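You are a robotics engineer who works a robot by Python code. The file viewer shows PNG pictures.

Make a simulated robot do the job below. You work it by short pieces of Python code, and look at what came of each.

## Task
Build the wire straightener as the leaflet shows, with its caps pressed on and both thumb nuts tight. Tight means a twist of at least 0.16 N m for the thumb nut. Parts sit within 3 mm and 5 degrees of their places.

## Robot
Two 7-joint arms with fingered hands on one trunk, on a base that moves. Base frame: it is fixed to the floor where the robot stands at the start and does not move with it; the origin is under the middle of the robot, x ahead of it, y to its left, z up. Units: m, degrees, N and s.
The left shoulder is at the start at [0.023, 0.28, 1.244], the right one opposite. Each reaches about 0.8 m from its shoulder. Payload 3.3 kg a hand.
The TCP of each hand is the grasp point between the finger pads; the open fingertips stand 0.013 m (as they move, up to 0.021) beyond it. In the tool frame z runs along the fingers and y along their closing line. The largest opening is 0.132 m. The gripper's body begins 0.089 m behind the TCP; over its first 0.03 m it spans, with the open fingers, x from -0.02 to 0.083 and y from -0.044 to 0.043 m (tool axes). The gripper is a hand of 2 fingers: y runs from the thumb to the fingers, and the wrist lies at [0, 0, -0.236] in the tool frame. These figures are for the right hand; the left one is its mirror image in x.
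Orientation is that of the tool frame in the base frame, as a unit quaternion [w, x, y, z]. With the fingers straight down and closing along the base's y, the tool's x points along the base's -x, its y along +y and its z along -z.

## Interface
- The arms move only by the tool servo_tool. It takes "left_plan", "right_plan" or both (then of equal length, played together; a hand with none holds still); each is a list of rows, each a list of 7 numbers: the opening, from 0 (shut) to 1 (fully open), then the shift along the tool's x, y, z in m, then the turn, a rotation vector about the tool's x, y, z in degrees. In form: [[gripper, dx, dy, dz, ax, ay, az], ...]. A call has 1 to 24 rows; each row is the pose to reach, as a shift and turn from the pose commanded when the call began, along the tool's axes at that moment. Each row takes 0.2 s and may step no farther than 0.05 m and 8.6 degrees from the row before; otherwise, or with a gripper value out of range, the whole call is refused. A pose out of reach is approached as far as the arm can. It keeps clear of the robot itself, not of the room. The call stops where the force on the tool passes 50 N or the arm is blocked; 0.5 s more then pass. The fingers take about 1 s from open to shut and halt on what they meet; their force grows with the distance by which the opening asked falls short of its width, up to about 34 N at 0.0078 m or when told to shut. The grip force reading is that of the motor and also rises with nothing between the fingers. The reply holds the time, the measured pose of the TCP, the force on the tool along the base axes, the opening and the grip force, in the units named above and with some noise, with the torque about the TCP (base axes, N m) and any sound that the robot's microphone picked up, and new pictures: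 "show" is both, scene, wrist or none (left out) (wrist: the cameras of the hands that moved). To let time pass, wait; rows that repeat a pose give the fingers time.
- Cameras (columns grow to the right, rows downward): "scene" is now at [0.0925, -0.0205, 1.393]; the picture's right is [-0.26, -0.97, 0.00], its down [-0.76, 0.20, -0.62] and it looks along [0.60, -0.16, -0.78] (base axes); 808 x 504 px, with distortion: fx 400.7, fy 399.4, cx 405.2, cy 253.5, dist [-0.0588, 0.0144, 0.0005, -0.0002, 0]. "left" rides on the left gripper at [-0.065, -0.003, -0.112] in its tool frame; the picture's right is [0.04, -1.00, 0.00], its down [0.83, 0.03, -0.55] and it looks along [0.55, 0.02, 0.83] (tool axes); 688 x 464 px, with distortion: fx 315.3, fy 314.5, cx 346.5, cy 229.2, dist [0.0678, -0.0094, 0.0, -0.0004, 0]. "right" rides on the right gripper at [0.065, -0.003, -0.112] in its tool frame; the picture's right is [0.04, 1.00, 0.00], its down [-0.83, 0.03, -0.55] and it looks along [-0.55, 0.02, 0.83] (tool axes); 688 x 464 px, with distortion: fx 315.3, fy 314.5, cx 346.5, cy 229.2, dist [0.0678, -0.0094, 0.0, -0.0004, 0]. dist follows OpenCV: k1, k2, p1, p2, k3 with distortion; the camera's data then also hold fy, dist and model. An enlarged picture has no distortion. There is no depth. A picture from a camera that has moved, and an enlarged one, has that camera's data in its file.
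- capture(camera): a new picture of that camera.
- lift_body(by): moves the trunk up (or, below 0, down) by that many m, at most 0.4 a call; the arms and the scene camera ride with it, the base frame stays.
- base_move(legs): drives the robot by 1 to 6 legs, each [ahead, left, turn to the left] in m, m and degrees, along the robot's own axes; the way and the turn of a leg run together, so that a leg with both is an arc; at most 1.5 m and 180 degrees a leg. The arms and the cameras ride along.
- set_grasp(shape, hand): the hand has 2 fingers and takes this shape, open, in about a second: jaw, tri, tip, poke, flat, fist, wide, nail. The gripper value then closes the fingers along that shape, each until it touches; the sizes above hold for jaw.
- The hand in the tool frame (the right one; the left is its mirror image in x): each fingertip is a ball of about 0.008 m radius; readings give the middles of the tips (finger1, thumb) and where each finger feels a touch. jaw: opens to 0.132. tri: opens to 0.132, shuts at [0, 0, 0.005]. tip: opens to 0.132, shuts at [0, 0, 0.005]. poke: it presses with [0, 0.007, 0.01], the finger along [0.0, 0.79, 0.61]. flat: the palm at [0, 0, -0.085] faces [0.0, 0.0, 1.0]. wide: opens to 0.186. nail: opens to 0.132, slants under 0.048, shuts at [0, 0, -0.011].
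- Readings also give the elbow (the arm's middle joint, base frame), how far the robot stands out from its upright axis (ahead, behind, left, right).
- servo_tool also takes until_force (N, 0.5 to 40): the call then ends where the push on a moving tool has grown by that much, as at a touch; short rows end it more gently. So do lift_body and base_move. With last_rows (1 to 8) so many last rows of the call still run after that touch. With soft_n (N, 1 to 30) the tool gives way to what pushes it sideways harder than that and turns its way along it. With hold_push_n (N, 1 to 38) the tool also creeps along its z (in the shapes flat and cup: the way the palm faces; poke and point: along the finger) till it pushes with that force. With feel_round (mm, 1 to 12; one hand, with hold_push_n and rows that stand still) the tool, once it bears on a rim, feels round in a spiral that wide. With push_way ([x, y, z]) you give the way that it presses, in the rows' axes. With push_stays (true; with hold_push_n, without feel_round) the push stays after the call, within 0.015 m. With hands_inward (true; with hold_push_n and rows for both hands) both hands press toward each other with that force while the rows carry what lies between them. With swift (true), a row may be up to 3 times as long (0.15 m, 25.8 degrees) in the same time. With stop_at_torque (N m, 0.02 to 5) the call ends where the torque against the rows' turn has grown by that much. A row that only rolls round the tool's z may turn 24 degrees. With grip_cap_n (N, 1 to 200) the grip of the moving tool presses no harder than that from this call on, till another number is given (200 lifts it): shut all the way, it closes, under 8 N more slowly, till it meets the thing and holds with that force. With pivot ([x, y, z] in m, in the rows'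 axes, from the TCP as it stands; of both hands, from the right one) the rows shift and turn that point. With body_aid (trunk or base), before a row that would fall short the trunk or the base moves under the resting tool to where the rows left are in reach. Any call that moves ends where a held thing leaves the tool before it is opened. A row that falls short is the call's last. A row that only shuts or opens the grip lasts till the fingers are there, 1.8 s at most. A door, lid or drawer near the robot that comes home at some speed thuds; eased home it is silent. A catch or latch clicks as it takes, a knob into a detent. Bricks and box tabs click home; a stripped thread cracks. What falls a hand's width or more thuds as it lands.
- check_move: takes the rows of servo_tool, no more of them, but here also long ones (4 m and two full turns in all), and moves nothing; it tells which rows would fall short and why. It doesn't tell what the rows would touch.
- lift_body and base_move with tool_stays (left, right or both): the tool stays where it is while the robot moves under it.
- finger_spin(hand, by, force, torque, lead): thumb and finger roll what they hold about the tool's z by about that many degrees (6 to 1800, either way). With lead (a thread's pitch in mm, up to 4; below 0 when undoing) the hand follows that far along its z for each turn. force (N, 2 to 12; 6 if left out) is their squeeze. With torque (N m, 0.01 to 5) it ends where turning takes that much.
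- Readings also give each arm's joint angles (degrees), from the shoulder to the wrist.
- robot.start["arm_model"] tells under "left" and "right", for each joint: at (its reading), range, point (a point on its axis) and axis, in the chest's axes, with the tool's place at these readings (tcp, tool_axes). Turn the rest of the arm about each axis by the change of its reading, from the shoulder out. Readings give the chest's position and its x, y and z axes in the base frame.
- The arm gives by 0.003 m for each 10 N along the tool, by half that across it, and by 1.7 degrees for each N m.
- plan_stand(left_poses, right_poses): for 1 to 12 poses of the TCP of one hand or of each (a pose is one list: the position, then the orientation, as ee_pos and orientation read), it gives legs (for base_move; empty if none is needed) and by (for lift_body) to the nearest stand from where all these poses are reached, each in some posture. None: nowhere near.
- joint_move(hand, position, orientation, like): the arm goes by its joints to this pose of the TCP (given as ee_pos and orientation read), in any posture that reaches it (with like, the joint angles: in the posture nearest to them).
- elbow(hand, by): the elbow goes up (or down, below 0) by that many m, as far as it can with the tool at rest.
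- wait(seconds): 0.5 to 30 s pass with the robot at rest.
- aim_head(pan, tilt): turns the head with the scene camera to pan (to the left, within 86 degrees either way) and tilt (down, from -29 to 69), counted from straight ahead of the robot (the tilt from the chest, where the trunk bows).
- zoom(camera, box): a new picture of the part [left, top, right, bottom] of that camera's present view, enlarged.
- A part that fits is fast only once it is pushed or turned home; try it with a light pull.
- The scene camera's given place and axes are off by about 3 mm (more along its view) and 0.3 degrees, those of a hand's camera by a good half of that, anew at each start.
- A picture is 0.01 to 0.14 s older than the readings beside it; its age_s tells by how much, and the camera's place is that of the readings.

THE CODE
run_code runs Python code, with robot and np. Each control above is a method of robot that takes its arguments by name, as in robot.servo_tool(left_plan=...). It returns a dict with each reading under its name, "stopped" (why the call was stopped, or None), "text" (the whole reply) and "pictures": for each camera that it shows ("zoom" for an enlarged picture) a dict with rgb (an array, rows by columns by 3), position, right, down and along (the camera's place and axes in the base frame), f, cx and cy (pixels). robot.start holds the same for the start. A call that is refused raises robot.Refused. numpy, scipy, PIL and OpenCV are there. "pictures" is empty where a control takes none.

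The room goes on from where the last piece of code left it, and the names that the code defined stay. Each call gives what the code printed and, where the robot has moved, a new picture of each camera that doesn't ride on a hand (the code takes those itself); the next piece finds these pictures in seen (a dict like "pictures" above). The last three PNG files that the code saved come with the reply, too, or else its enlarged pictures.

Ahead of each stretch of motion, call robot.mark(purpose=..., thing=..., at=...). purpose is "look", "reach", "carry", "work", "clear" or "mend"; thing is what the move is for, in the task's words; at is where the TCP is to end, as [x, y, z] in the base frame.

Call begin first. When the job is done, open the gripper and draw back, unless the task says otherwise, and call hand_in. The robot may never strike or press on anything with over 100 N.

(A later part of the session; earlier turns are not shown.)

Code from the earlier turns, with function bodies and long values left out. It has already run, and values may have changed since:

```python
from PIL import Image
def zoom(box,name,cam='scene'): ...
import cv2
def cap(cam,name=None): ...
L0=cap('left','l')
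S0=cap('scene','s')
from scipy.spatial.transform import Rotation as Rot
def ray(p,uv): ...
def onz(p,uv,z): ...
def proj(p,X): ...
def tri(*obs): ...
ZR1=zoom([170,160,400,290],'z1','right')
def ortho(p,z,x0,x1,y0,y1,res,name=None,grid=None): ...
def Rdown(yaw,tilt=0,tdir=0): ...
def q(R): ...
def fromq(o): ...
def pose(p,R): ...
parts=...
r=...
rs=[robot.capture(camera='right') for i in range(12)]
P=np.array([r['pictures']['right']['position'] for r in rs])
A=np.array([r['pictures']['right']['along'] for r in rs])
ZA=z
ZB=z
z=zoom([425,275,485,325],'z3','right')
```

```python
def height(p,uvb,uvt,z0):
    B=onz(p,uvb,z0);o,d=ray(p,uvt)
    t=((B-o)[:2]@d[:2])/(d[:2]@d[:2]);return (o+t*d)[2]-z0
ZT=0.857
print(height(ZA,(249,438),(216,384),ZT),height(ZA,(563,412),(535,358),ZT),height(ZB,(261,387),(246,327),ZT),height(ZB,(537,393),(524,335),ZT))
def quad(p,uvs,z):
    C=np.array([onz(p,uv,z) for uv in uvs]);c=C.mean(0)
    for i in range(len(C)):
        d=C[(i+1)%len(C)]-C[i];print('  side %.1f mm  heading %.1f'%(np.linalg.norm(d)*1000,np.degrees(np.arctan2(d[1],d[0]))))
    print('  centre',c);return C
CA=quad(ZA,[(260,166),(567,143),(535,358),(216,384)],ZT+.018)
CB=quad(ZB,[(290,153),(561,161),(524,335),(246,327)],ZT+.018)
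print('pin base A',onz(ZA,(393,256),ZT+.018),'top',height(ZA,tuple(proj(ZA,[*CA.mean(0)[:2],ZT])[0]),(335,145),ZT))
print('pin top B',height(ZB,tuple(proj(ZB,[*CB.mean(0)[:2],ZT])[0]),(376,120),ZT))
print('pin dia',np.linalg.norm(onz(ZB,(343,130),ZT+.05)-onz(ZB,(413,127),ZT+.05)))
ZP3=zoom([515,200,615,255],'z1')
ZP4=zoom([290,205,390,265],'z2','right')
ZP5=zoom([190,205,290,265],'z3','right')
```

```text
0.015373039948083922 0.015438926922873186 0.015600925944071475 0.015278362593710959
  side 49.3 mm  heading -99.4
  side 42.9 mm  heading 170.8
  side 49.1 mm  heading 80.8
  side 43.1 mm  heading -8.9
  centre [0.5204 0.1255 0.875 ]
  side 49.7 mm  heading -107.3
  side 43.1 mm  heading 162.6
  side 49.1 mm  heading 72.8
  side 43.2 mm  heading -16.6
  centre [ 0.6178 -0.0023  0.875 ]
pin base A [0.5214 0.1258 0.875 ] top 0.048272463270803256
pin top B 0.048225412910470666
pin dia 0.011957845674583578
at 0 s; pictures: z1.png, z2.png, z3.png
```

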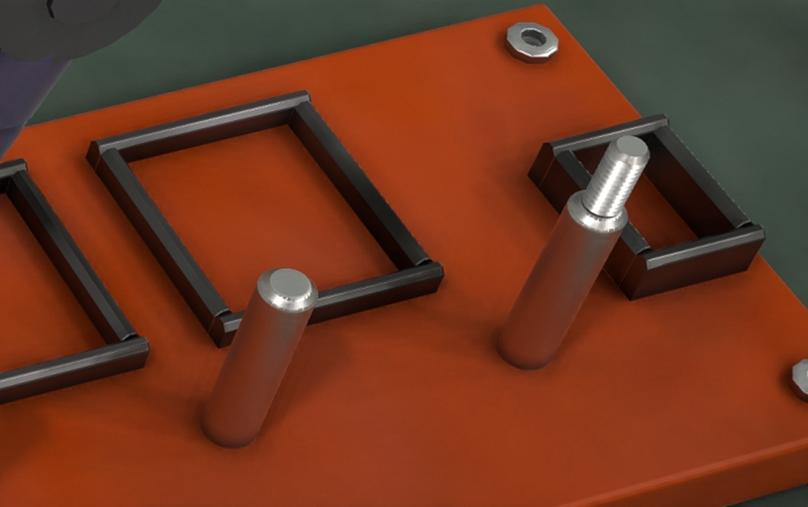

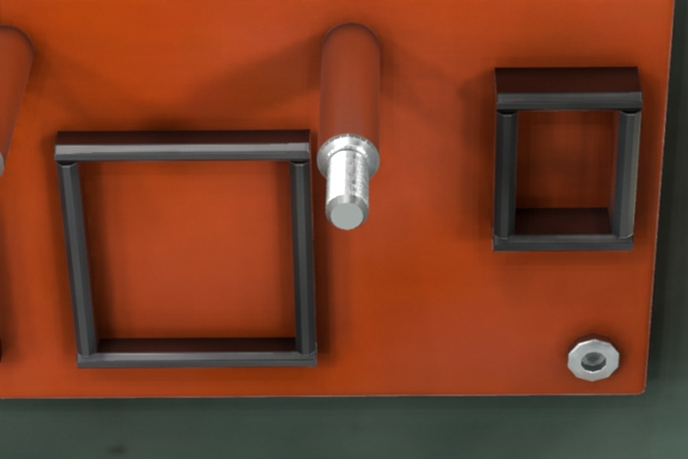

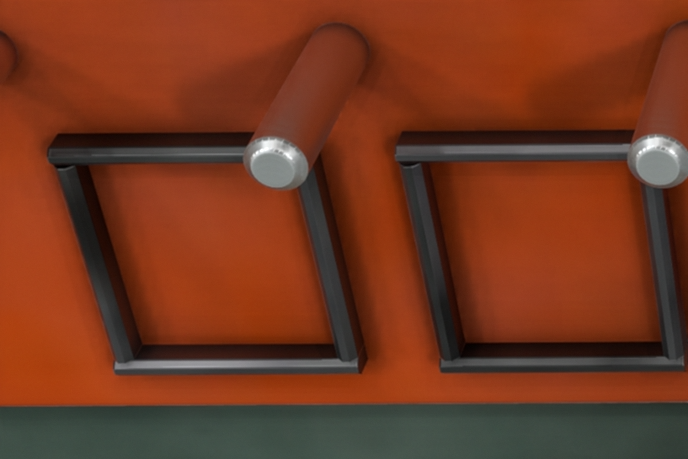

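```python
ZPL=0.873
print(height(ZP3,(219,348),(214,322),ZPL),height(ZP3,(633,298),(648,262),ZPL))
quad(ZP3,[(88,148),(308,92),(444,270),(222,331)],ZPL+.006)
quad(ZP4,[(54,153),(310,150),(316,365),(78,366)],ZPL+.009)
print('inner');quad(ZP4,[(79,162),(292,160),(297,351),(97,353)],ZPL+.008)
print('guide pocket');quad(ZP4,[(496,99),(642,98),(633,249),(493,250)],ZPL+.015)
print('inner');quad(ZP4,[(516,110),(619,110),(613,236),(515,236)],ZPL+.014)
ortho(ZR1,ZPL+.008,0.38,0.56,-0.44,-0.13,0.0003,'z1',0.02)
ZG1=zoom([350,235,415,280],'z2')
ZG2=zoom([495,280,560,325],'z3')
```

```text
0.007010181192046994 0.011220984831877723
  side 57.0 mm  heading -86.6
  side 57.7 mm  heading -177.7
  side 55.5 mm  heading 93.7
  side 57.9 mm  heading 3.8
  centre [ 0.4919 -0.3882  0.879 ]
  side 54.5 mm  heading 93.0
  side 57.9 mm  heading 2.5
  side 54.1 mm  heading -87.5
  side 57.4 mm  heading -177.2
  centre [ 0.4896 -0.2438  0.882 ]
inner
  side 45.6 mm  heading 92.9
  side 51.5 mm  heading 2.1
  side 45.4 mm  heading -87.1
  side 51.5 mm  heading -177.7
  centre [ 0.4896 -0.2435  0.881 ]
guide pocket
  side 30.1 mm  heading 92.7
  side 38.0 mm  heading 3.0
  side 30.2 mm  heading -87.3
  side 38.0 mm  heading -177.1
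  centre [ 0.4599 -0.1638  0.888 ]
inner
  side 21.4 mm  heading 92.2
  side 31.8 mm  heading 3.3
  side 21.1 mm  heading -87.8
  side 31.8 mm  heading -176.3
  centre [ 0.4602 -0.1637  0.887 ]
at 0 s; pictures: z1.png, z2.png, z3.png
```

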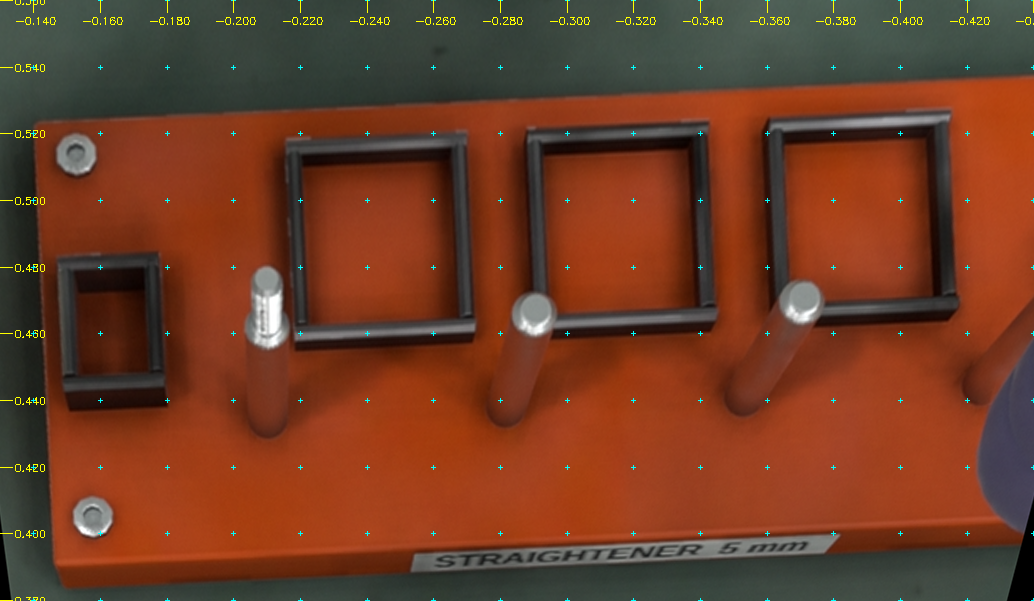

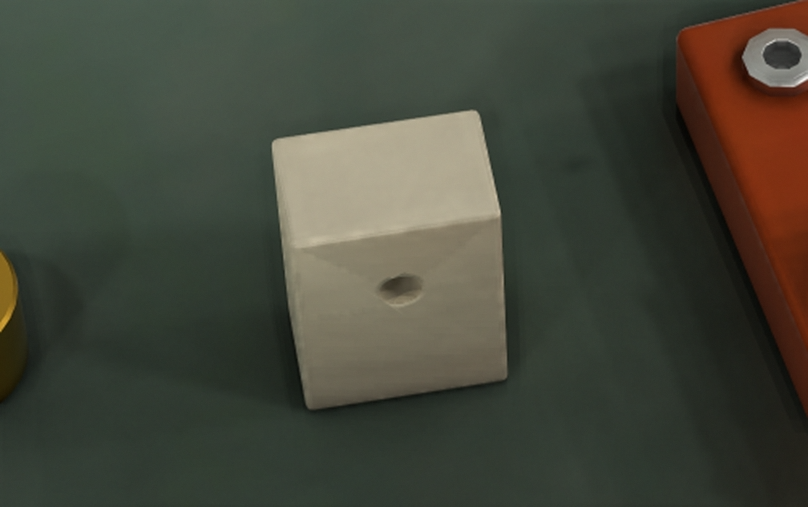

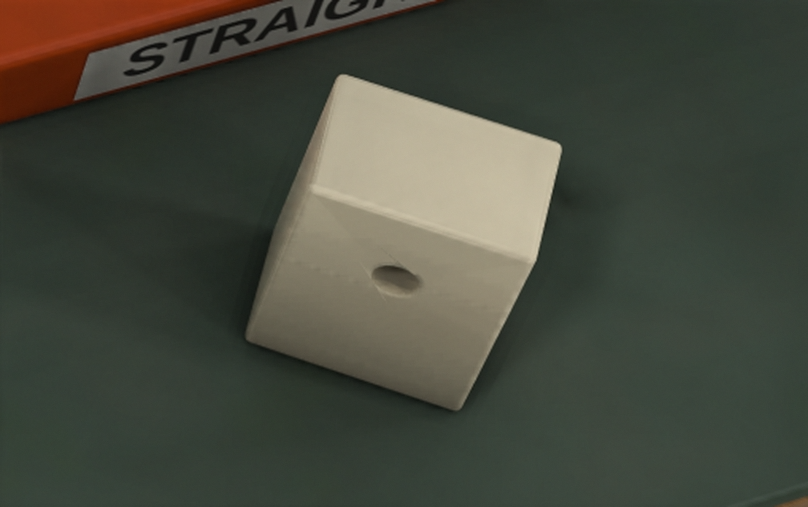

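```python
from scipy.optimize import least_squares
AM=robot.start['arm_model']
def rotm(a,t):
    K=np.array([[0,-a[2],a[1]],[a[2],0,-a[0]],[-a[1],a[0],0]]);return np.eye(3)+np.sin(t)*K+(1-np.cos(t))*K@K
AMn={h:dict(at=np.array(AM[h]['at']),rng=np.array(AM[h]['range']),pt=np.array(AM[h]['point']),ax=np.array([np.array(a)/np.linalg.norm(a) for a in AM[h]['axis']]),tcp=np.array(AM[h]['tcp']),R=Rot.from_matrix(np.array(AM[h]['tool_axes']).T).as_matrix()) for h in AM}
def fk(h,qd,full=False):
    m=AMn[h];R=np.eye(3);t=np.zeros(3);pts=[];axs=[]
    for i in range(7):
        pts.append(R@m['pt'][i]+t);axs.append(R@m['ax'][i])
        Ri=rotm(m['ax'][i],np.radians(qd[i]-m['at'][i]))
        t=R@(m['pt'][i]-Ri@m['pt'][i])+t;R=R@Ri
    if full: return R@m['tcp']+t,R@m['R'],np.array(pts),np.array(axs)
    return R@m['tcp']+t,R@m['R']
def ik(h,p,R,q0,margin=2,iters=80):
    m=AMn[h];lo=m['rng'][:,0]+margin;hi=m['rng'][:,1]-margin;qd=np.clip(np.array(q0,float),lo,hi)
    for it in range(iters):
        P,Rm,pts,axs=fk(h,qd,True)
        e=np.r_[p-P,0.2*Rot.from_matrix(R@Rm.T).as_rotvec()]
        if np.linalg.norm(e)<2e-4: break
        J=np.vstack([np.cross(axs,P-pts).T,0.2*axs.T])
        for k in range(3):
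            dq=J.T@np.linalg.solve(J@J.T+1e-4*np.eye(6),e)
            bad=((qd<=lo+1e-6)&(dq<0))|((qd>=hi-1e-6)&(dq>0))
            if not (bad&(np.abs(J).sum(0)>0)).any(): break
            J[:,bad]=0
        dq=np.degrees(dq);s=max(1,np.abs(dq).max()/15);qd=np.clip(qd+dq/s,lo,hi)
    return qd,np.linalg.norm(e)
CH0=Rot.from_matrix(np.array(robot.start['chest axes']).T).as_matrix()
def tochest(stand,p,R):
    bx,by,bh,bz=stand
    Rb=Rot.from_euler('z',bh,degrees=True).as_matrix()
    c=np.array([bx,by,0])+Rb@np.array([0.006,0,1.243+bz]);Rc=Rb@CH0
    return Rc.T@(np.array(p)-c),Rc.T@R.as_matrix()
def reach(h,stand,p,R,seeds=None):
    pc,Rc=tochest(stand,p,R);best=None
    for s in (seeds or [AMn[h]['at'],[90,30,-70,60,-60,60,0],[90,30,-70,60,-60,60,120],[90,30,-70,60,-60,60,-120]]):
        qd,e=ik(h,pc,Rc,s)
        if e<1e-3: return qd
    return None
for h in('left','right'):
    P,R=fk(h,AMn[h]['at']);print(P)
# vertical-tool reach map (right arm), trunk heights
for bz in (0.0,-0.08):
  print('bz',bz)
  for x in np.arange(0.55,0.1,-0.05):
    print('%.2f'%x,''.join('#' if reach('right',(0,0,0,bz),(x,y,0.885),Rdown(0)) is not None else '.' for y in np.arange(0.25,-0.8,-0.05)))
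print(np.arange(0.25,-0.8,-0.05))
```

```text
[ 0.3851  0.1126 -0.1146]
[ 0.2672 -0.208  -0.0753]
bz 0.0
0.55 .....................
0.50 .......########......
0.45 ......###########....
0.40 .....#############...
0.35 .....##############..
0.30 ....################.
0.25 .....###############.
0.20 .....####....########
0.15 ......##......#######
bz -0.08
0.55 .....................
0.50 .......########......
0.45 ......###########....
0.40 .....#############...
0.35 .....###############.
0.30 ....#################
0.25 ....######..#########
0.20 .....###......#######
0.15 .....##........######
[ 0.25  0.2   0.15  0.1   0.05  0.   -0.05 -0.1  -0.15 -0.2  -0.25 -0.3  -0.35 -0.4  -0.45 -0.5  -0.55 -0.6  -0.65 -0.7  -0.75]
at 0 s; pictures: none, as the robot has not moved
```

```python
LOG=[]
ST=dict(robot.start)
def upd(r):
    for k,v in r.items():
        if k not in('pictures','text','stopped'): ST[k]=v
    LOG.append({k:v for k,v in r.items() if k!='pictures'})
    return r
robot.mark(purpose='reach',thing='first slider block',at=[0.575,-0.13,1.12])
r=upd(robot.base_move(legs=[[0.18,-0.24,0]]))
print(r['text'])
S1=cap('scene');L1=cap('left','l');R1=cap('right','r')
for p in (S1,L1,R1): print({k:v for k,v in p.items() if k in('position','right','down','along')})
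```

```text
clock: 2.5
left_ee_pos: [0.5774, -0.1319, 1.1198]
left_orientation: [-0.002, 0.001, 1.0, 0.001]
left_wrist_force: [-0.9, 0.1, 0.1]
left_ft_torque: [0.01, -0.05, -0.02]
left_opening: 0.1318
left_grasp_force: 0.0
left_shape: jaw
left_fingertips: [[0.0, 0.073, 0.0051], [-0.0006, -0.0752, 0.0043]]
left_joint angles: [127.8, 5.3, -105.6, 82.9, -83.8, 37.8, -105.4]
left_elbow: [0.4426, 0.0353, 1.4153]
right_ee_pos: [0.4601, -0.4526, 1.1612]
right_orientation: [-0.001, 0.002, 1.0, 0.001]
right_wrist_force: [0.2, 0.5, 0.3]
right_ft_torque: [-0.03, 0.05, -0.01]
right_opening: 0.132
right_grasp_force: 0.0
right_shape: jaw
right_fingertips: [[0.0002, 0.0738, 0.0047], [-0.0005, -0.0742, 0.0044]]
right_joint angles: [140.5, 31.8, -95.3, 123.6, -83.5, 46.6, 92.7]
right_elbow: [0.3756, -0.654, 1.4435]
trunk travel left (down, up): [-0.525, 0.236]
robot x, y, heading: [0.1842, -0.2416, 0.1]
stands out: [0.486, 0.284, 0.342, 0.47]
chest position: [0.1901, -0.2418, 1.2435]
chest axes: [[0.9998, -0.0013, -0.0183], [0.0013, 1.0, 0.0012], [0.0183, -0.0012, 0.9998]]
head pan, tilt: [-14.9, 51.3]
{'position': array([ 0.2756, -0.2624,  1.393 ]), 'right': array([-0.2592, -0.9658, -0.0002]), 'down': array([-0.7565,  0.2031, -0.6217]), 'along': array([ 0.6005, -0.161 , -0.7833])}
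{'position': array([ 0.643 , -0.1347,  1.2296]), 'right': array([-0.0419, -0.9991, -0.0032]), 'down': array([-0.8308,  0.033 ,  0.5556]), 'along': array([-0.555 ,  0.026 , -0.8314])}
{'position': array([ 0.3948, -0.4535,  1.2724]), 'right': array([-0.0372,  0.9993,  0.0021]), 'down': array([0.8342, 0.0299, 0.5506]), 'along': array([ 0.5501,  0.0222, -0.8348])}
at 2 s; pictures: scene, l.png, r.png
```

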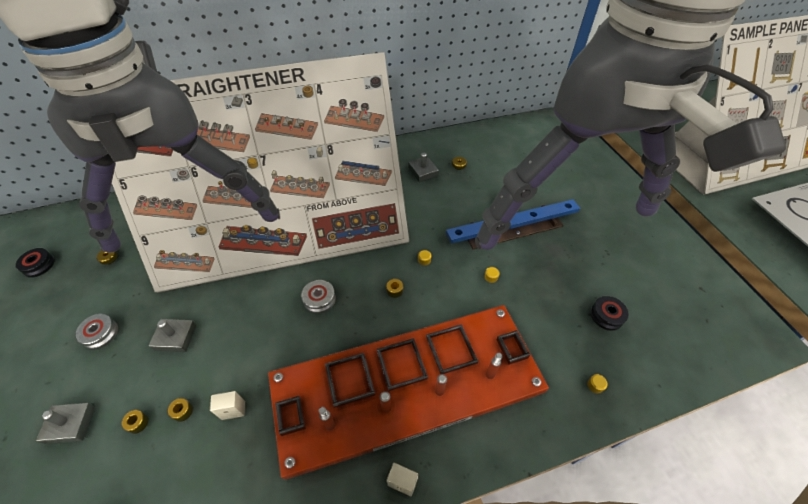

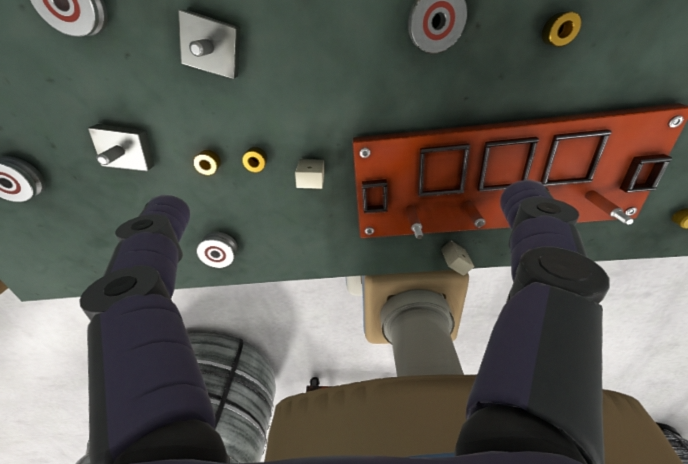

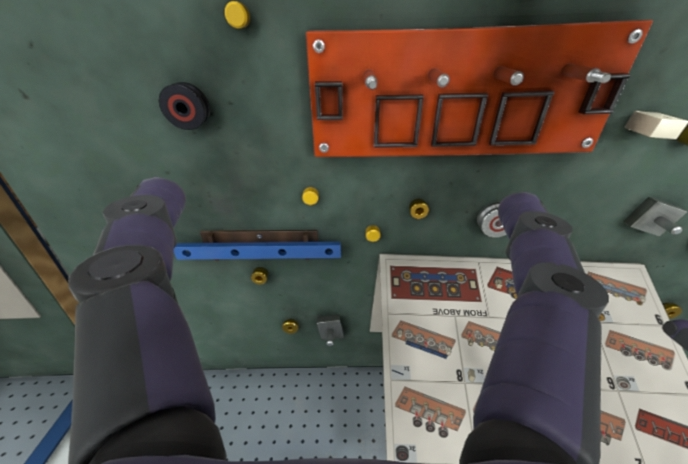

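```python
def zoomat(cam,p,X,halfw,name=None):
    # zoom round 3D point X; p = full picture from this pose; halfw in m
    X=np.array(X,float);uv=proj(p,X)[0];d=(X-p['position'])@p['along']
    H,W=p['rgb'].shape[:2]
    w=max(halfw/d*p['f'],W/12/1.0*0.5);h=w*H/W
    b=[uv[0]-w,uv[1]-h,uv[0]+w,uv[1]+h]
    b=[max(0,b[0]),max(0,b[1]),min(W,b[2]),min(H,b[3])]
    z=robot.zoom(camera=cam,box=[int(round(v)) for v in b])['pictures']['zoom']
    if name: Image.fromarray(z['rgb']).save(name+'.png')
    return z
za=zoom([260,295,560,485],'z1')
zb=zoom([295,10,495,165],'z2','right')
zc=zoom([170,210,400,360],'z3','right')
```

```text
at 2 s; pictures: z1.png, z2.png, z3.png
```

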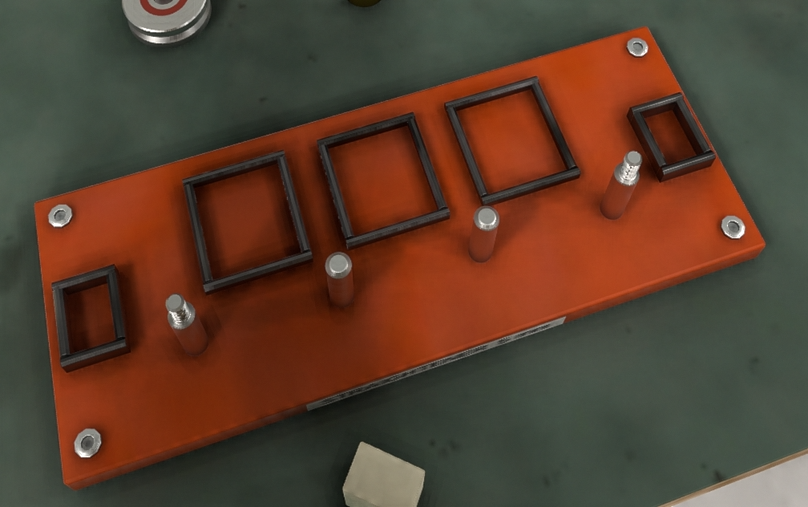

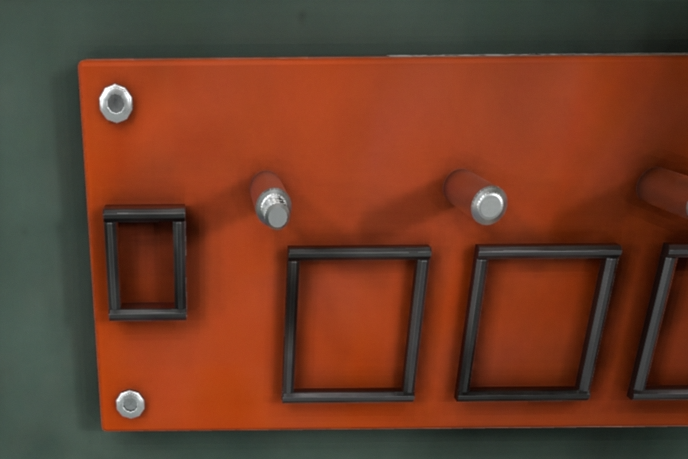

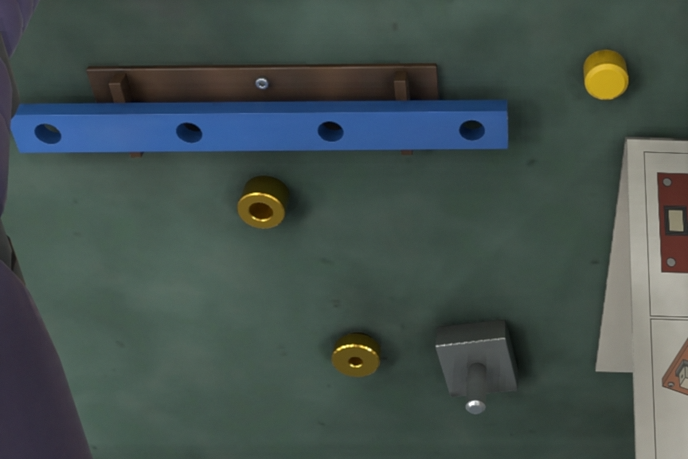

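```python
from scipy.optimize import minimize
from scipy.ndimage import map_coordinates
def grads(p,s):
    key='_g%.2f'%s
    if key not in p:
        im=np.sqrt(p['rgb'].astype(np.float32)/255)
        im=cv2.GaussianBlur(im,(0,0),s)
        p[key]=(cv2.Sobel(im,cv2.CV_32F,1,0,ksize=3)*s/8,cv2.Sobel(im,cv2.CV_32F,0,1,ksize=3)*s/8)
    return p[key]
def samp(im,uv):
    return cv2.remap(im,uv[:,0].astype(np.float32)[None],uv[:,1].astype(np.float32)[None],cv2.INTER_LINEAR,borderMode=cv2.BORDER_CONSTANT)[0]
def bil(im,uv):
    H,W=im.shape[:2];x=uv[:,0];y=uv[:,1];ok=(x>=0)&(y>=0)&(x<W-1)&(y<H-1)
    x=np.clip(x,0,W-1.001);y=np.clip(y,0,H-1.001);i=x.astype(int);j=y.astype(int);a=(x-i)[:,None];b=(y-j)[:,None]
    return (im[j,i]*(1-a)*(1-b)+im[j,i+1]*a*(1-b)+im[j+1,i]*(1-a)*b+im[j+1,i+1]*a*b)*ok[:,None]
def escore(p,P,T,s):
    uv=proj(p,P);t=proj(p,P+T*1e-4)-uv;t/=np.linalg.norm(t,axis=1)[:,None]+1e-12
    gx,gy=grads(p,s);g=bil(gx,uv)*t[:,1:2]-bil(gy,uv)*t[:,0:1]
    return np.sqrt(np.linalg.norm(g,axis=1)+1e-4).mean()
def circ(c,r,n=72,a0=0,a1=360,R=None):
    a=np.radians(np.linspace(a0,a1,n,endpoint=False));D=np.stack([np.cos(a),np.sin(a),0*a],1);T=np.stack([-np.sin(a),np.cos(a),0*a],1)
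    if R is not None: D=D@R.T;T=T@R.T
    return np.array(c)+r*D,T
def seg(a,b,n=20,trim=0.06):
    a=np.array(a,float);b=np.array(b,float);t=np.linspace(trim,1-trim,n)[:,None]
    return a+(b-a)*t,np.tile((b-a)/np.linalg.norm(b-a),(n,1))
def cat(cs): return np.vstack([c[0] for c in cs]),np.vstack([c[1] for c in cs])
def fit(ps,model,x0,step,rng=None,sig=(2.0,1.0)):
    # maximise edge response; model(x)->(P,T) or model(x,p); rng: grid half range for first two params
    if isinstance(ps,dict): ps=[ps]
    x=np.array(x0,float);step=np.array(step,float)
    def sc(x,s): return np.mean([escore(p,*model(x,p),s) for p in ps])
    if rng:
        p=ps[0];mpp=np.linalg.norm(model(x,p)[0].mean(0)-p['position'])/p['f'];d=max(mpp*1.5,rng/14)
        s0=max(sig[0],d/mpp*0.8);s0=round(s0*2)/2
        best=(-1,x)
        for dx in np.arange(-rng,rng+1e-9,d):
            for dy in np.arange(-rng,rng+1e-9,d):
                y=x.copy();y[0]+=dx;y[1]+=dy;v=sc(y,s0)
                if v>best[0]: best=(v,y)
        x=best[1]
    for s in sig:
        f=lambda y:-sc(x+y*step,s)
        n=len(x);r=minimize(f,np.zeros(n),method='Nelder-Mead',options=dict(initial_simplex=np.vstack([np.zeros(n),np.eye(n)]),xatol=0.02,fatol=1e-6,maxiter=400*n))
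        x=x+r.x*step;step=step*0.5
    return x,-r.fun
def draw(p,P,im=None,col=(0,255,255),k=1):
    im=p['rgb'].copy() if im is None else im
    for u,v in proj(p,P):
        if 0<=u*k<im.shape[1] and 0<=v*k<im.shape[0]: cv2.circle(im,(int(round((u+.5)*k-.5)),int(round((v+.5)*k-.5))),0 if k==1 else 1,col,-1)
    return im
def crop(p,P,size=200,pad=1.5,extra=None):
    uv=proj(p,P);c=(uv.max(0)+uv.min(0))/2;h=(uv.max(0)-uv.min(0)).max()/2*pad;k=size/(2*h)
    M=np.array([[k,0,size/2-k*c[0]],[0,k,size/2-k*c[1]]]);im=cv2.warpAffine(p['rgb'],M,(size,size),flags=cv2.INTER_CUBIC)
    for u,v in uv: cv2.circle(im,(int(round(k*u+M[0,2])),int(round(k*v+M[1,2]))),0,(0,255,255),-1)
    if extra: cv2.putText(im,extra,(3,12),0,0.4,(255,255,255),1)
    return im
def montage(ims,name,cols=4):
    while len(ims)%cols: ims=ims+[np.zeros_like(ims[0])]
    Image.fromarray(np.vstack([np.hstack(ims[i:i+cols]) for i in range(0,len(ims),cols)])).save(name+'.png')
PH=2.7;PO=np.array([0.442,-0.318,0.873])
def pl(u,v,w=0):
    c,s=np.cos(np.radians(PH)),np.sin(np.radians(PH));return PO+np.array([c*u-s*v,s*u+c*v,w])
LM=dict(s1=(pl(-.029,.163,.002),.0058),s2=(pl(.079,.163,.002),.0058),s3=(pl(.079,-.163,.002),.0058),s4=(pl(-.029,-.163,.002),.0058),
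 p1=(pl(0,.108,.061),.0028),p2=(pl(0,.036,.043),.004),p3=(pl(0,-.036,.043),.004),p4=(pl(0,-.108,.061),.0028))
ZZ={}
ims=[]
for cam,p in (('scene',S1),('left',L1),('right',R1)):
    for n,(X,r) in LM.items():
        z=zoomat(cam,p,X,0.02);ZZ[cam,n]=z
        ims.append(crop(z,circ(X,r,24)[0],150,3.0,cam+' '+n))
montage(ims,'z1',8)
```

```text
at 2 s; pictures: z1.png
```

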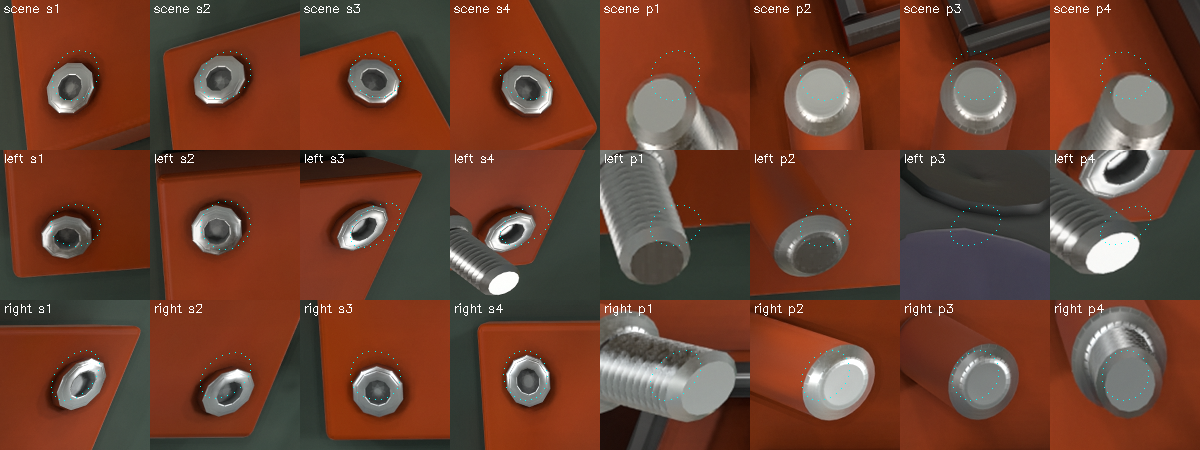

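```python
def tile2px(p,P,size,pad,t):
    uv=proj(p,P);c=(uv.max(0)+uv.min(0))/2;h=(uv.max(0)-uv.min(0)).max()/2*pad;k=size/(2*h)
    return (np.array(t,float)-size/2)/k+c
g={'scene':[(70,87),(219,79),(373,80),(527,89),(658,103),(822,91),(977,91),(1138,99)],
'left':[(67,237),(217,230),(362,227),(511,231),(657,262),(815,254),None,(1112,252)],
'right':[(82,383),(229,392),(378,390),(528,381),(709,389),(844,384),(983,379),(1130,385)]}
OBS={};ims=[]
for j,cam in enumerate(('scene','left','right')):
    for i,(n,(X,r)) in enumerate(LM.items()):
        t=g[cam][i]
        if t is None: ims.append(np.zeros((150,150,3),np.uint8));continue
        z=ZZ[cam,n];uv=tile2px(z,circ(X,r,24)[0],150,3.0,(t[0]-150*i,t[1]-150*j));X0=onz(z,uv,X[2])
        r0=r if n[0]=='s' else(.0028 if n in('p1','p4') else .0036)
        x,sc=fit(z,lambda x,p:circ([x[0],x[1],X[2]],x[2]),[X0[0],X0[1],r0],[1e-4,1e-4,1e-4],sig=(1.0,))
        C=np.array([x[0],x[1],X[2]]);OBS[cam,n]=(z,proj(z,C)[0])
        ims.append(crop(z,circ(C,x[2],24)[0],150,1.8,'%s %.2f'%(n,x[2]*1000)))
montage(ims,'z1',8)
for n in LM:
    print(n,*tri(*[OBS[c,n] for c in('scene','left','right') if (c,n) in OBS]), tri(*[OBS[c,n] for c in('left','right')]) if ('left',n) in OBS else '')
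```

```text
s1 [ 0.4044 -0.1549  0.8765] [2.02, 1.17, 2.8] (array([ 0.4061, -0.1552,  0.8786]), [1.58, 1.58])
s2 [ 0.514  -0.15    0.8767] [2.01, 1.29, 2.94] (array([ 0.5151, -0.1504,  0.8789]), [1.79, 1.79])
s3 [ 0.5292 -0.4759  0.8747] [1.65, 1.88, 3.19] (array([ 0.53  , -0.4751,  0.8761]), [2.39, 2.39])
s4 [ 0.4194 -0.4812  0.8739] [1.54, 1.5, 2.74] (array([ 0.4205, -0.4802,  0.8754]), [1.93, 1.93])
p1 [ 0.4351 -0.2079  0.9372] [2.08, 0.89, 2.65] (array([ 0.4366, -0.2079,  0.939 ]), [1.33, 1.33])
p2 [ 0.4384 -0.2802  0.9199] [1.84, 1.26, 2.7] (array([ 0.4397, -0.2798,  0.9214]), [1.69, 1.69])
p3 [ 0.4425 -0.353   0.9165] [1.57, 1.57] 
p4 [ 0.4451 -0.4253  0.9356] [1.75, 1.28, 2.68] (array([ 0.4462, -0.4244,  0.9369]), [1.74, 1.74])
at 2 s; pictures: z1.png
```

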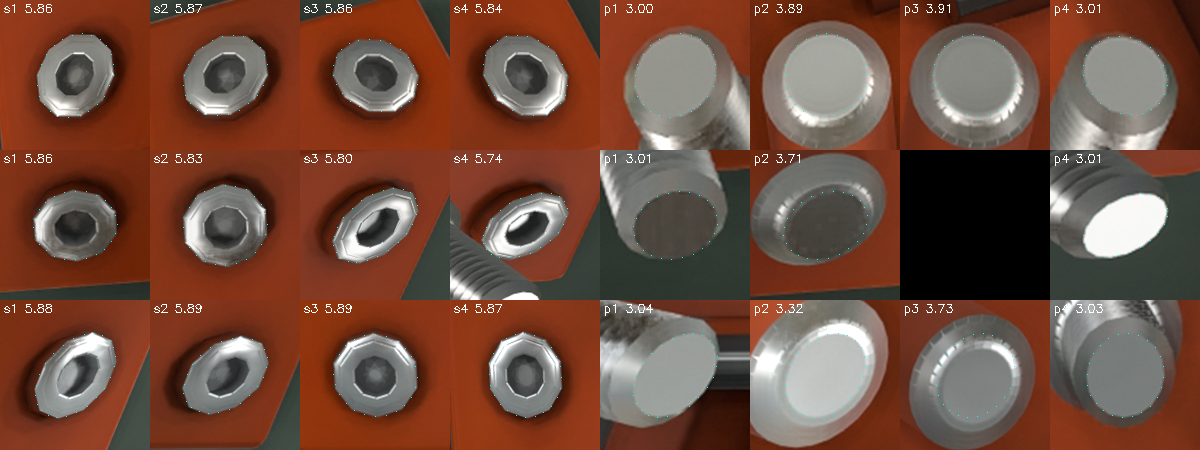

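```python
from scipy.spatial.transform import Slerp
ZT=0.8585
print('slider C');CC=quad(zc,[(436,346),(505,338),(517,390),(447,394)],ZT+.016)
print('sp4',onz(zc,(261,211),ZT+.016),'nut2',onz(zc,(355,362),ZT+.012))
def meas(h): return np.array(ST[h+'_ee_pos'],float),fromq(ST[h+'_orientation'])
CMD={h:meas(h) for h in('left','right')}   # estimate of the commanded pose
GR={'left':1.0,'right':1.0}
def path(start,wps,blend=0.04):
    # polyline with rounded corners; returns dense points
    pts=[np.array(start,float)]+[np.array(w,float) for w in wps]
    out=[pts[0]]
    for i in range(1,len(pts)-1):
        a,b,c=pts[i-1],pts[i],pts[i+1];la=np.linalg.norm(b-a);lc=np.linalg.norm(c-b)
        if la<1e-6 or lc<1e-6: continue
        da=min(blend,la*(0.5 if i>1 else 0.7));dc=min(blend,lc*(0.5 if i<len(pts)-2 else 0.7))
        p0=b+(a-b)/la*da;p2=b+(c-b)/lc*dc
        for t in np.linspace(0,1,12): out.append((1-t)**2*p0+2*t*(1-t)*b+t*t*p2)
    out.append(pts[-1]);out=np.array(out)
    s=np.r_[0,np.cumsum(np.linalg.norm(np.diff(out,axis=0),axis=1))]
    return out,s
def ease(n,r=0.25):
    t=np.linspace(0,1,401);v=np.minimum(1,np.minimum(t,1-t)/r+0.12);c=np.r_[0,np.cumsum((v[1:]+v[:-1])/2)];c/=c[-1]
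    return np.interp(np.arange(1,n+1)/n,t,c)
def plan(h,wps,R=None,g=None,n=None,vmax=0.04,amax=8.2,blend=0.04,rwin=(0,1),gwin=(0,0.6),start=None):
    p0,R0=start or CMD[h];R=R0 if R is None else R;g=GR[h] if g is None else g
    if np.ndim(wps[0])==0: wps=[wps]
    P,s=path(p0,wps,blend);rv=(R0.inv()*R).as_rotvec()
    for k in ([n] if n else range(2,60)):
        e=ease(k);pp=np.stack([np.interp(e*s[-1],s,P[:,i]) for i in range(3)],1)
        t=np.arange(1,k+1)/k
        er=np.interp(np.clip((t-rwin[0])/(rwin[1]-rwin[0]),0,1),np.linspace(0,1,101),np.r_[0,ease(100,0.12)])
        dp=np.linalg.norm(np.diff(np.vstack([p0,pp]),axis=0),axis=1).max();da=np.diff(np.r_[0,er]).max()*np.degrees(np.linalg.norm(rv))
        if dp<=vmax and da<=amax: break
    eg=np.clip((t-gwin[0])/(gwin[1]-gwin[0]),0,1)
    return [(GR[h]+(g-GR[h])*eg[i],pp[i],R0*Rot.from_rotvec(rv*er[i])) for i in range(k)]
def rows(h,pl_,start=None):
    p0,R0=start or CMD[h]
    return [[float(np.clip(g,0,1))]+[float(v) for v in R0.inv().apply(p-p0)]+[float(v) for v in np.degrees((R0.inv()*R).as_rotvec())] for g,p,R in pl_]
def brief(r,hs):
    out='t=%.1f stopped=%s'%(r['clock'],r['stopped'])
    for h in hs:
        p,R=meas(h);z=R.apply([0,0,1]);y=R.apply([0,1,0])
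        out+='\n %s p=%s yaw=%.1f z=%s F=%s T=%s open=%.4f grip=%.1f q=%s'%(h,p,np.degrees(np.arctan2(-y[0],y[1])),z[:2].round(3),ST[h+'_wrist_force'],ST[h+'_ft_torque'],ST[h+'_opening'],ST[h+'_grasp_force'],ST[h+'_joint angles'])
    known=('clock','left_','right_','trunk','robot x','stands','chest','head')
    for l in r['text'].split('\n'):
        if not l.startswith(known) or 'touch' in l: out+='\n | '+l
    print(out)
def run(plans,quiet=False,**kw):
    hs=list(plans);N=len(plans[hs[0]]);nch=-(-N//24);k=-(-N//nch)
    for i in range(0,N,k):
        r=upd(robot.servo_tool(**{h+'_plan':rows(h,plans[h][i:i+k]) for h in hs},**kw))
        for h in hs:
            g,p,R=plans[h][i:i+k][-1];GR[h]=g
            if r['stopped'] or 'hold_push_n' in kw or 'soft_n' in kw: CMD[h]=meas(h)
            else: CMD[h]=(p,R)
        if r['stopped']: break
    if not quiet or r['stopped']: brief(r,hs)
    return r
def check(plans):
    print(robot.check_move(**{h+'_plan':rows(h,plans[h][::-1][::-(-len(plans[h])//24)][::-1]) for h in plans})['text'])
pL=plan('left',[(0.618,-0.002,1.0),(0.618,-0.002,0.955)],Rdown(72.7),0.35,rwin=(0,0.9))
pR=plan('right',[(0.60,-0.60,1.05)],Rdown(45),0.35,n=len(pL))
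print(len(pL));check({'left':pL,'right':pR})
```

```text
slider C
  side 43.3 mm  heading 101.7
  side 50.0 mm  heading 10.3
  side 45.3 mm  heading -83.0
  side 46.3 mm  heading -172.0
  centre [ 0.8887 -0.4653  0.8745]
sp4 [ 0.7612 -0.5857  0.8745] nut2 [ 0.891  -0.5422  0.8705]
11
every row is in reach
left fingertips at the last pose, as now bent (base frame): [[0.546, 0.022, 0.951], [0.688, -0.022, 0.951]]
right fingertips at the last pose, as now bent (base frame): [[0.546, -0.545, 1.046], [0.651, -0.65, 1.046]]
at 2 s; pictures: scene
```

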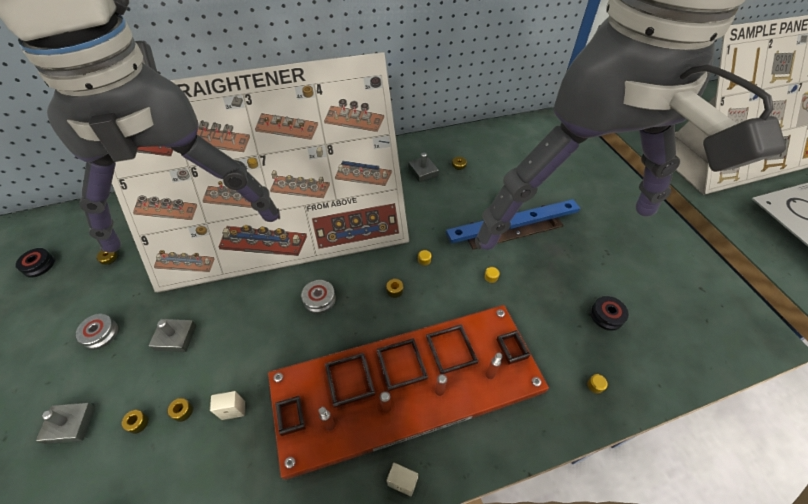

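```python
PARTS=dict(slA=(0.521,0.1255,.048),slB=(0.618,-0.002,.048),slC=(0.886,-0.466,.048),sp1=(0.507,0.037,.016),sp2=(0.509,-0.02,.016),sp3=(0.62,-0.34,.016),sp4=(0.761,-0.586,.016),
 nut1=(0.815,0.126,.012),nut2=(0.891,-0.542,.012),cap1=(0.668,-0.402,.016),cap2=(0.605,-0.497,.016),cap3=(0.397,-0.567,.016),bl1=(0.684,0.3325,.018),bl2=(0.829,0.247,.018),bl3=(0.482,-0.645,.018),
 si1=(0.493,0.267,.018),si2=(0.374,0.061,.018),si3=(0.6345,-0.221,.018),si4=(0.661,0.114,.018),g1=(0.492,-0.086,.03),g2=(0.352,-0.2825,.03))
def inview(p,X,m=8):
    X=np.array(X);d=X-p['position']
    if d@p['along']<0.55*np.linalg.norm(d): return False
    u,v=proj(p,X)[0];H,W=p['rgb'].shape[:2];return m<u<W-m and m<v<H-m
PZ={}
for cam,p in (('scene',S1),('left',L1),('right',R1)):
    for n,(x,y,hh) in PARTS.items():
        if inview(p,(x,y,ZT+hh)): PZ[cam,n]=zoomat(cam,p,(x,y,ZT+hh*0.6),0.06)
EE1={h:meas(h) for h in('left','right')}
robot.mark(purpose='reach',thing='first slider block',at=[0.618,-0.002,0.895])
r=run({'left':pL,'right':pR})
L2=cap('left','l');R2=cap('right','r')
```

```text
t=5.8 stopped=None
 left p=[ 0.615  -0.001   0.9555] yaw=72.6 z=[ 0.004 -0.002] F=[0.2, -0.2, -0.1] T=[0.04, -0.03, -0.01] open=0.0459 grip=0.1 q=[111.3, 24.5, -121.0, 91.6, -66.9, 17.7, -41.7]
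 right p=[ 0.5993 -0.5973  1.0525] yaw=45.0 z=[ 0.002 -0.004] F=[-0.3, 1.0, 0.7] T=[-0.02, 0.03, 0.03] open=0.0463 grip=0.0 q=[133.3, 36.5, -135.4, 94.9, -70.1, 30.9, 5.3]
 | left joints allow a turn about the tool's z of: [140.0, -220.0]
 | right joints allow a turn about the tool's z of: [170.0, -180.0]
at 6 s; pictures: scene, l.png, r.png
```

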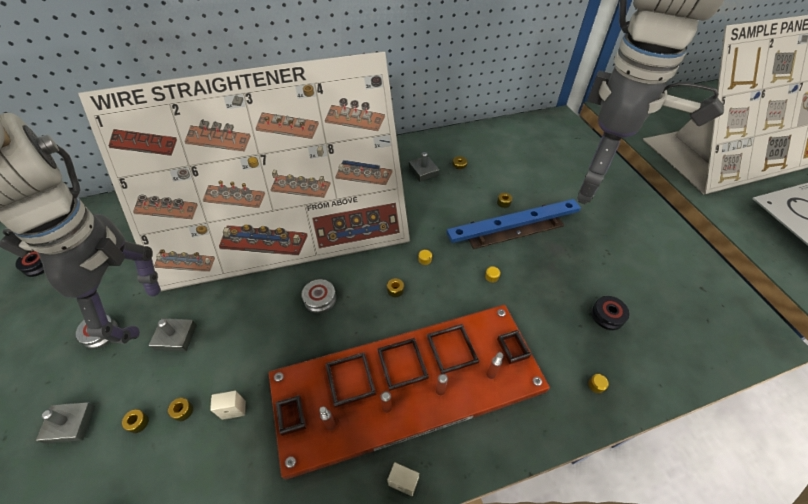

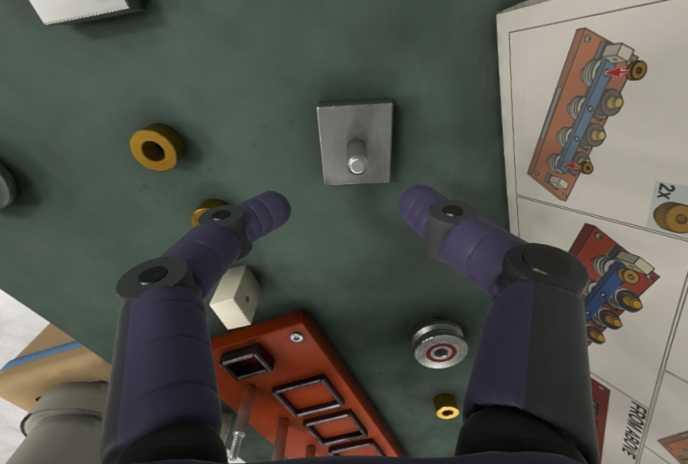

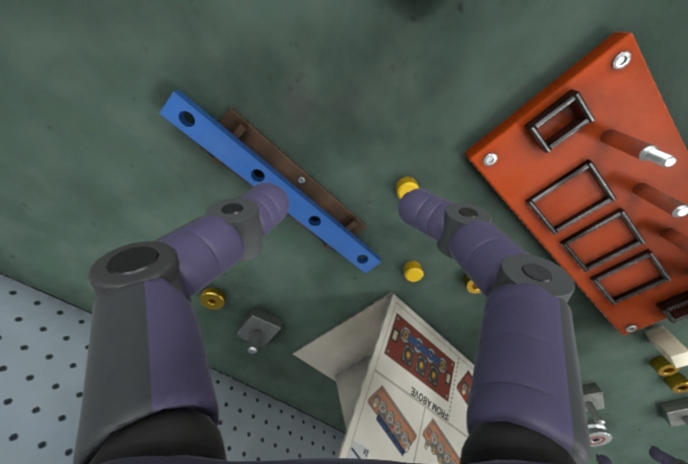

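```python
S2=seen['scene']
z=zoom([40,230,220,360],'z1')
ZB3=zoom([230,85,470,250],'z2','left')
ims=[]
for n in ('sp2','sp3','cap2','cap3','nut2','bl3','si3','si2'):
    for cam in ('scene','left','right'):
        if (cam,n) in PZ:
            x,y,hh=PARTS[n];ims.append(crop(PZ[cam,n],circ((x,y,ZT+hh*.6),0.028 if n[:2] in('bl','si') else .014,4)[0],200,1.5,cam+' '+n))
montage(ims,'z3',6)
print(L2['position'],L2['along'],L2['right'],ST['left_fingertips'])
```

```text
[0.6362 0.0619 1.0666] [-0.1847 -0.5232 -0.8319] [ 0.9413 -0.3375  0.0033] [[0.0003, 0.0306, 0.005], [-0.0001, -0.0315, 0.0049]]
at 6 s; pictures: z1.png, z2.png, z3.png
```

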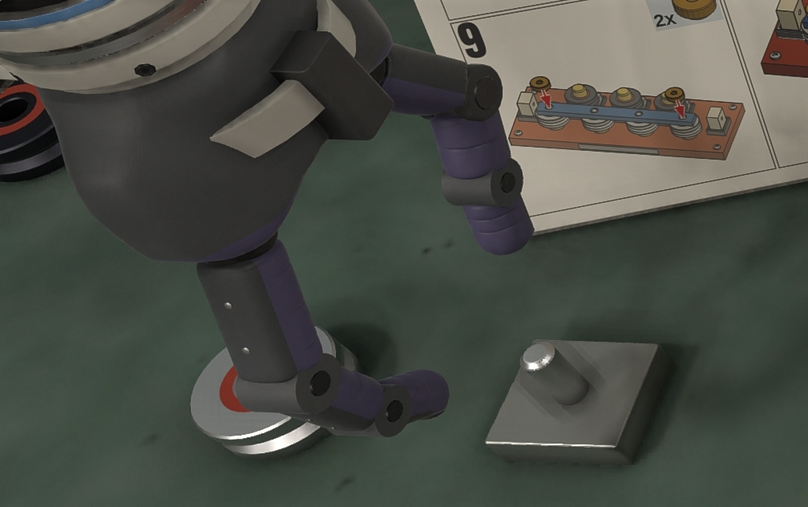

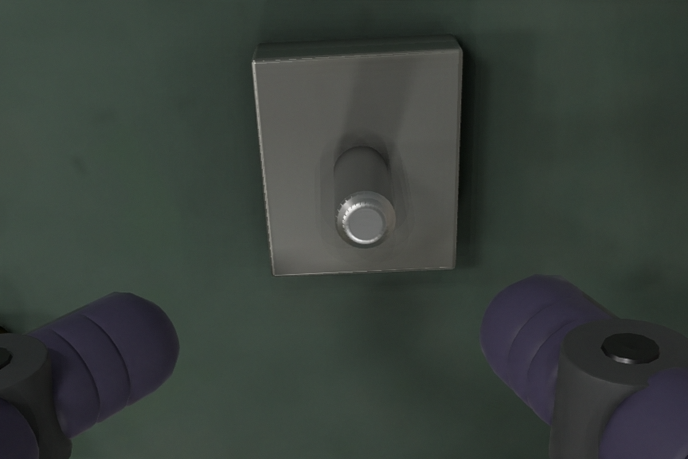

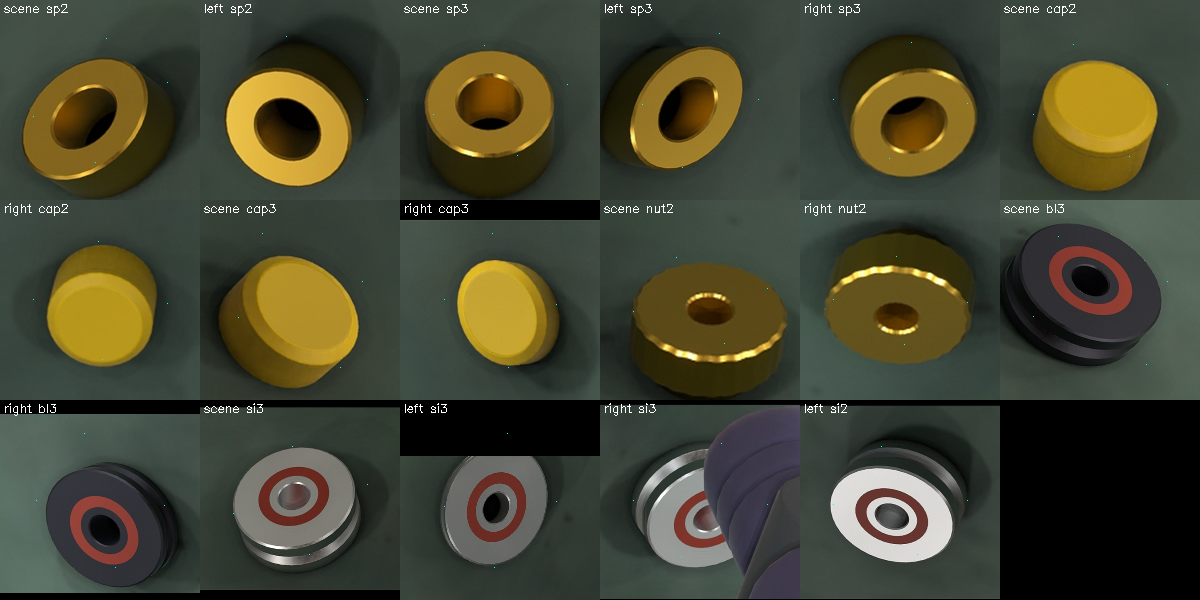

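```python
def kind(n):
    if n in('s1','s2','s3','s4'): return 'screw'
    if n in('p1','p4'): return 'stud'
    if n in('p2','p3'): return 'pin'
    return n[:2]
RAD=dict(screw=[.00587],stud=[.003],pin=[.00385,.006],sl=[.00385,.006],sp=[.0067,.0125],bl=[.0095,.0148,.025],si=[.0095,.0148,.025],nu=[.004,.0145],ca=[.009])
def ringfit(z,X,rad,rng=0.007,free=False):
    X=np.array(X,float)
    x,sc=fit(z,lambda x,p:cat([circ([x[0],x[1],X[2]],r,48) for r in rad]),X[:2],[2e-4,2e-4],rng=rng,sig=(2.0,))
    if free:
        x,sc=fit(z,lambda x,p:cat([circ([x[0],x[1],X[2]],r,64) for r in x[2:]]),np.r_[x,rad],[1e-4]*(2+len(rad)),sig=(1.5,1.0));rr=x[2:]
    else:
        x,sc=fit(z,lambda x,p:cat([circ([x[0],x[1],X[2]],r*x[2],64) for r in rad]),np.r_[x,1],[1e-4,1e-4,0.01],sig=(1.0,));rr=np.array(rad)*x[2]
    return np.array([x[0],x[1],X[2]]),rr,sc
ims=[];tmp={}
for (cam,n),z in PZ.items():
    k=kind(n)
    if k not in('sp','bl','si'): continue
    x,y,hh=PARTS[n];C,rr,sc=ringfit(z,(x,y,ZT+hh),RAD[k],0.009,True);tmp[cam,n]=(z,proj(z,C)[0])
    ims.append(crop(z,cat([circ(C,r,24) for r in rr])[0],150,1.3,'%s %s %.2f'%(cam[0],n,sc)));print(cam,n,C,(rr*1000).round(2))
montage(ims,'z1',8)
```

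```text
scene sp1 [0.5014 0.037  0.8745] [ 6.41 12.95]
scene sp2 [ 0.5029 -0.02    0.8745] [ 6.43 12.93]
scene sp3 [ 0.6155 -0.3366  0.8745] [ 6.41 12.9 ]
scene sp4 [ 0.7607 -0.5876  0.8745] [ 6.92 11.96]
scene bl2 [0.8257 0.2486 0.8765] [ 9.97 14.61 24.28]
scene bl3 [ 0.487  -0.6405  0.8765] [ 9.97 14.55 24.24]
scene si3 [ 0.6318 -0.2189  0.8765] [10.05 14.49 25.39]
scene si4 [0.6551 0.1131 0.8765] [10.07 14.52 25.76]
left sp1 [0.5037 0.039  0.8745] [ 6.81 12.46]
left sp2 [ 0.5055 -0.0181  0.8745] [ 6.8  12.41]
left sp3 [ 0.6188 -0.3339  0.8745] [ 6.77 12.29]
left si2 [0.3721 0.0626 0.8765] [10.15 14.58 24.48]
left si3 [ 0.633  -0.2175  0.8765] [10.03 14.45 24.95]
right sp3 [ 0.6215 -0.3383  0.8745] [ 6.42 12.97]
right sp4 [ 0.761  -0.5858  0.8745] [ 6.36 13.03]
right bl3 [ 0.4921 -0.6426  0.8765] [10.02 14.67 25.1 ]
right si3 [ 0.6376 -0.2191  0.8765] [10.01 14.43 25.19]
at 6 s; pictures: z1.png
```

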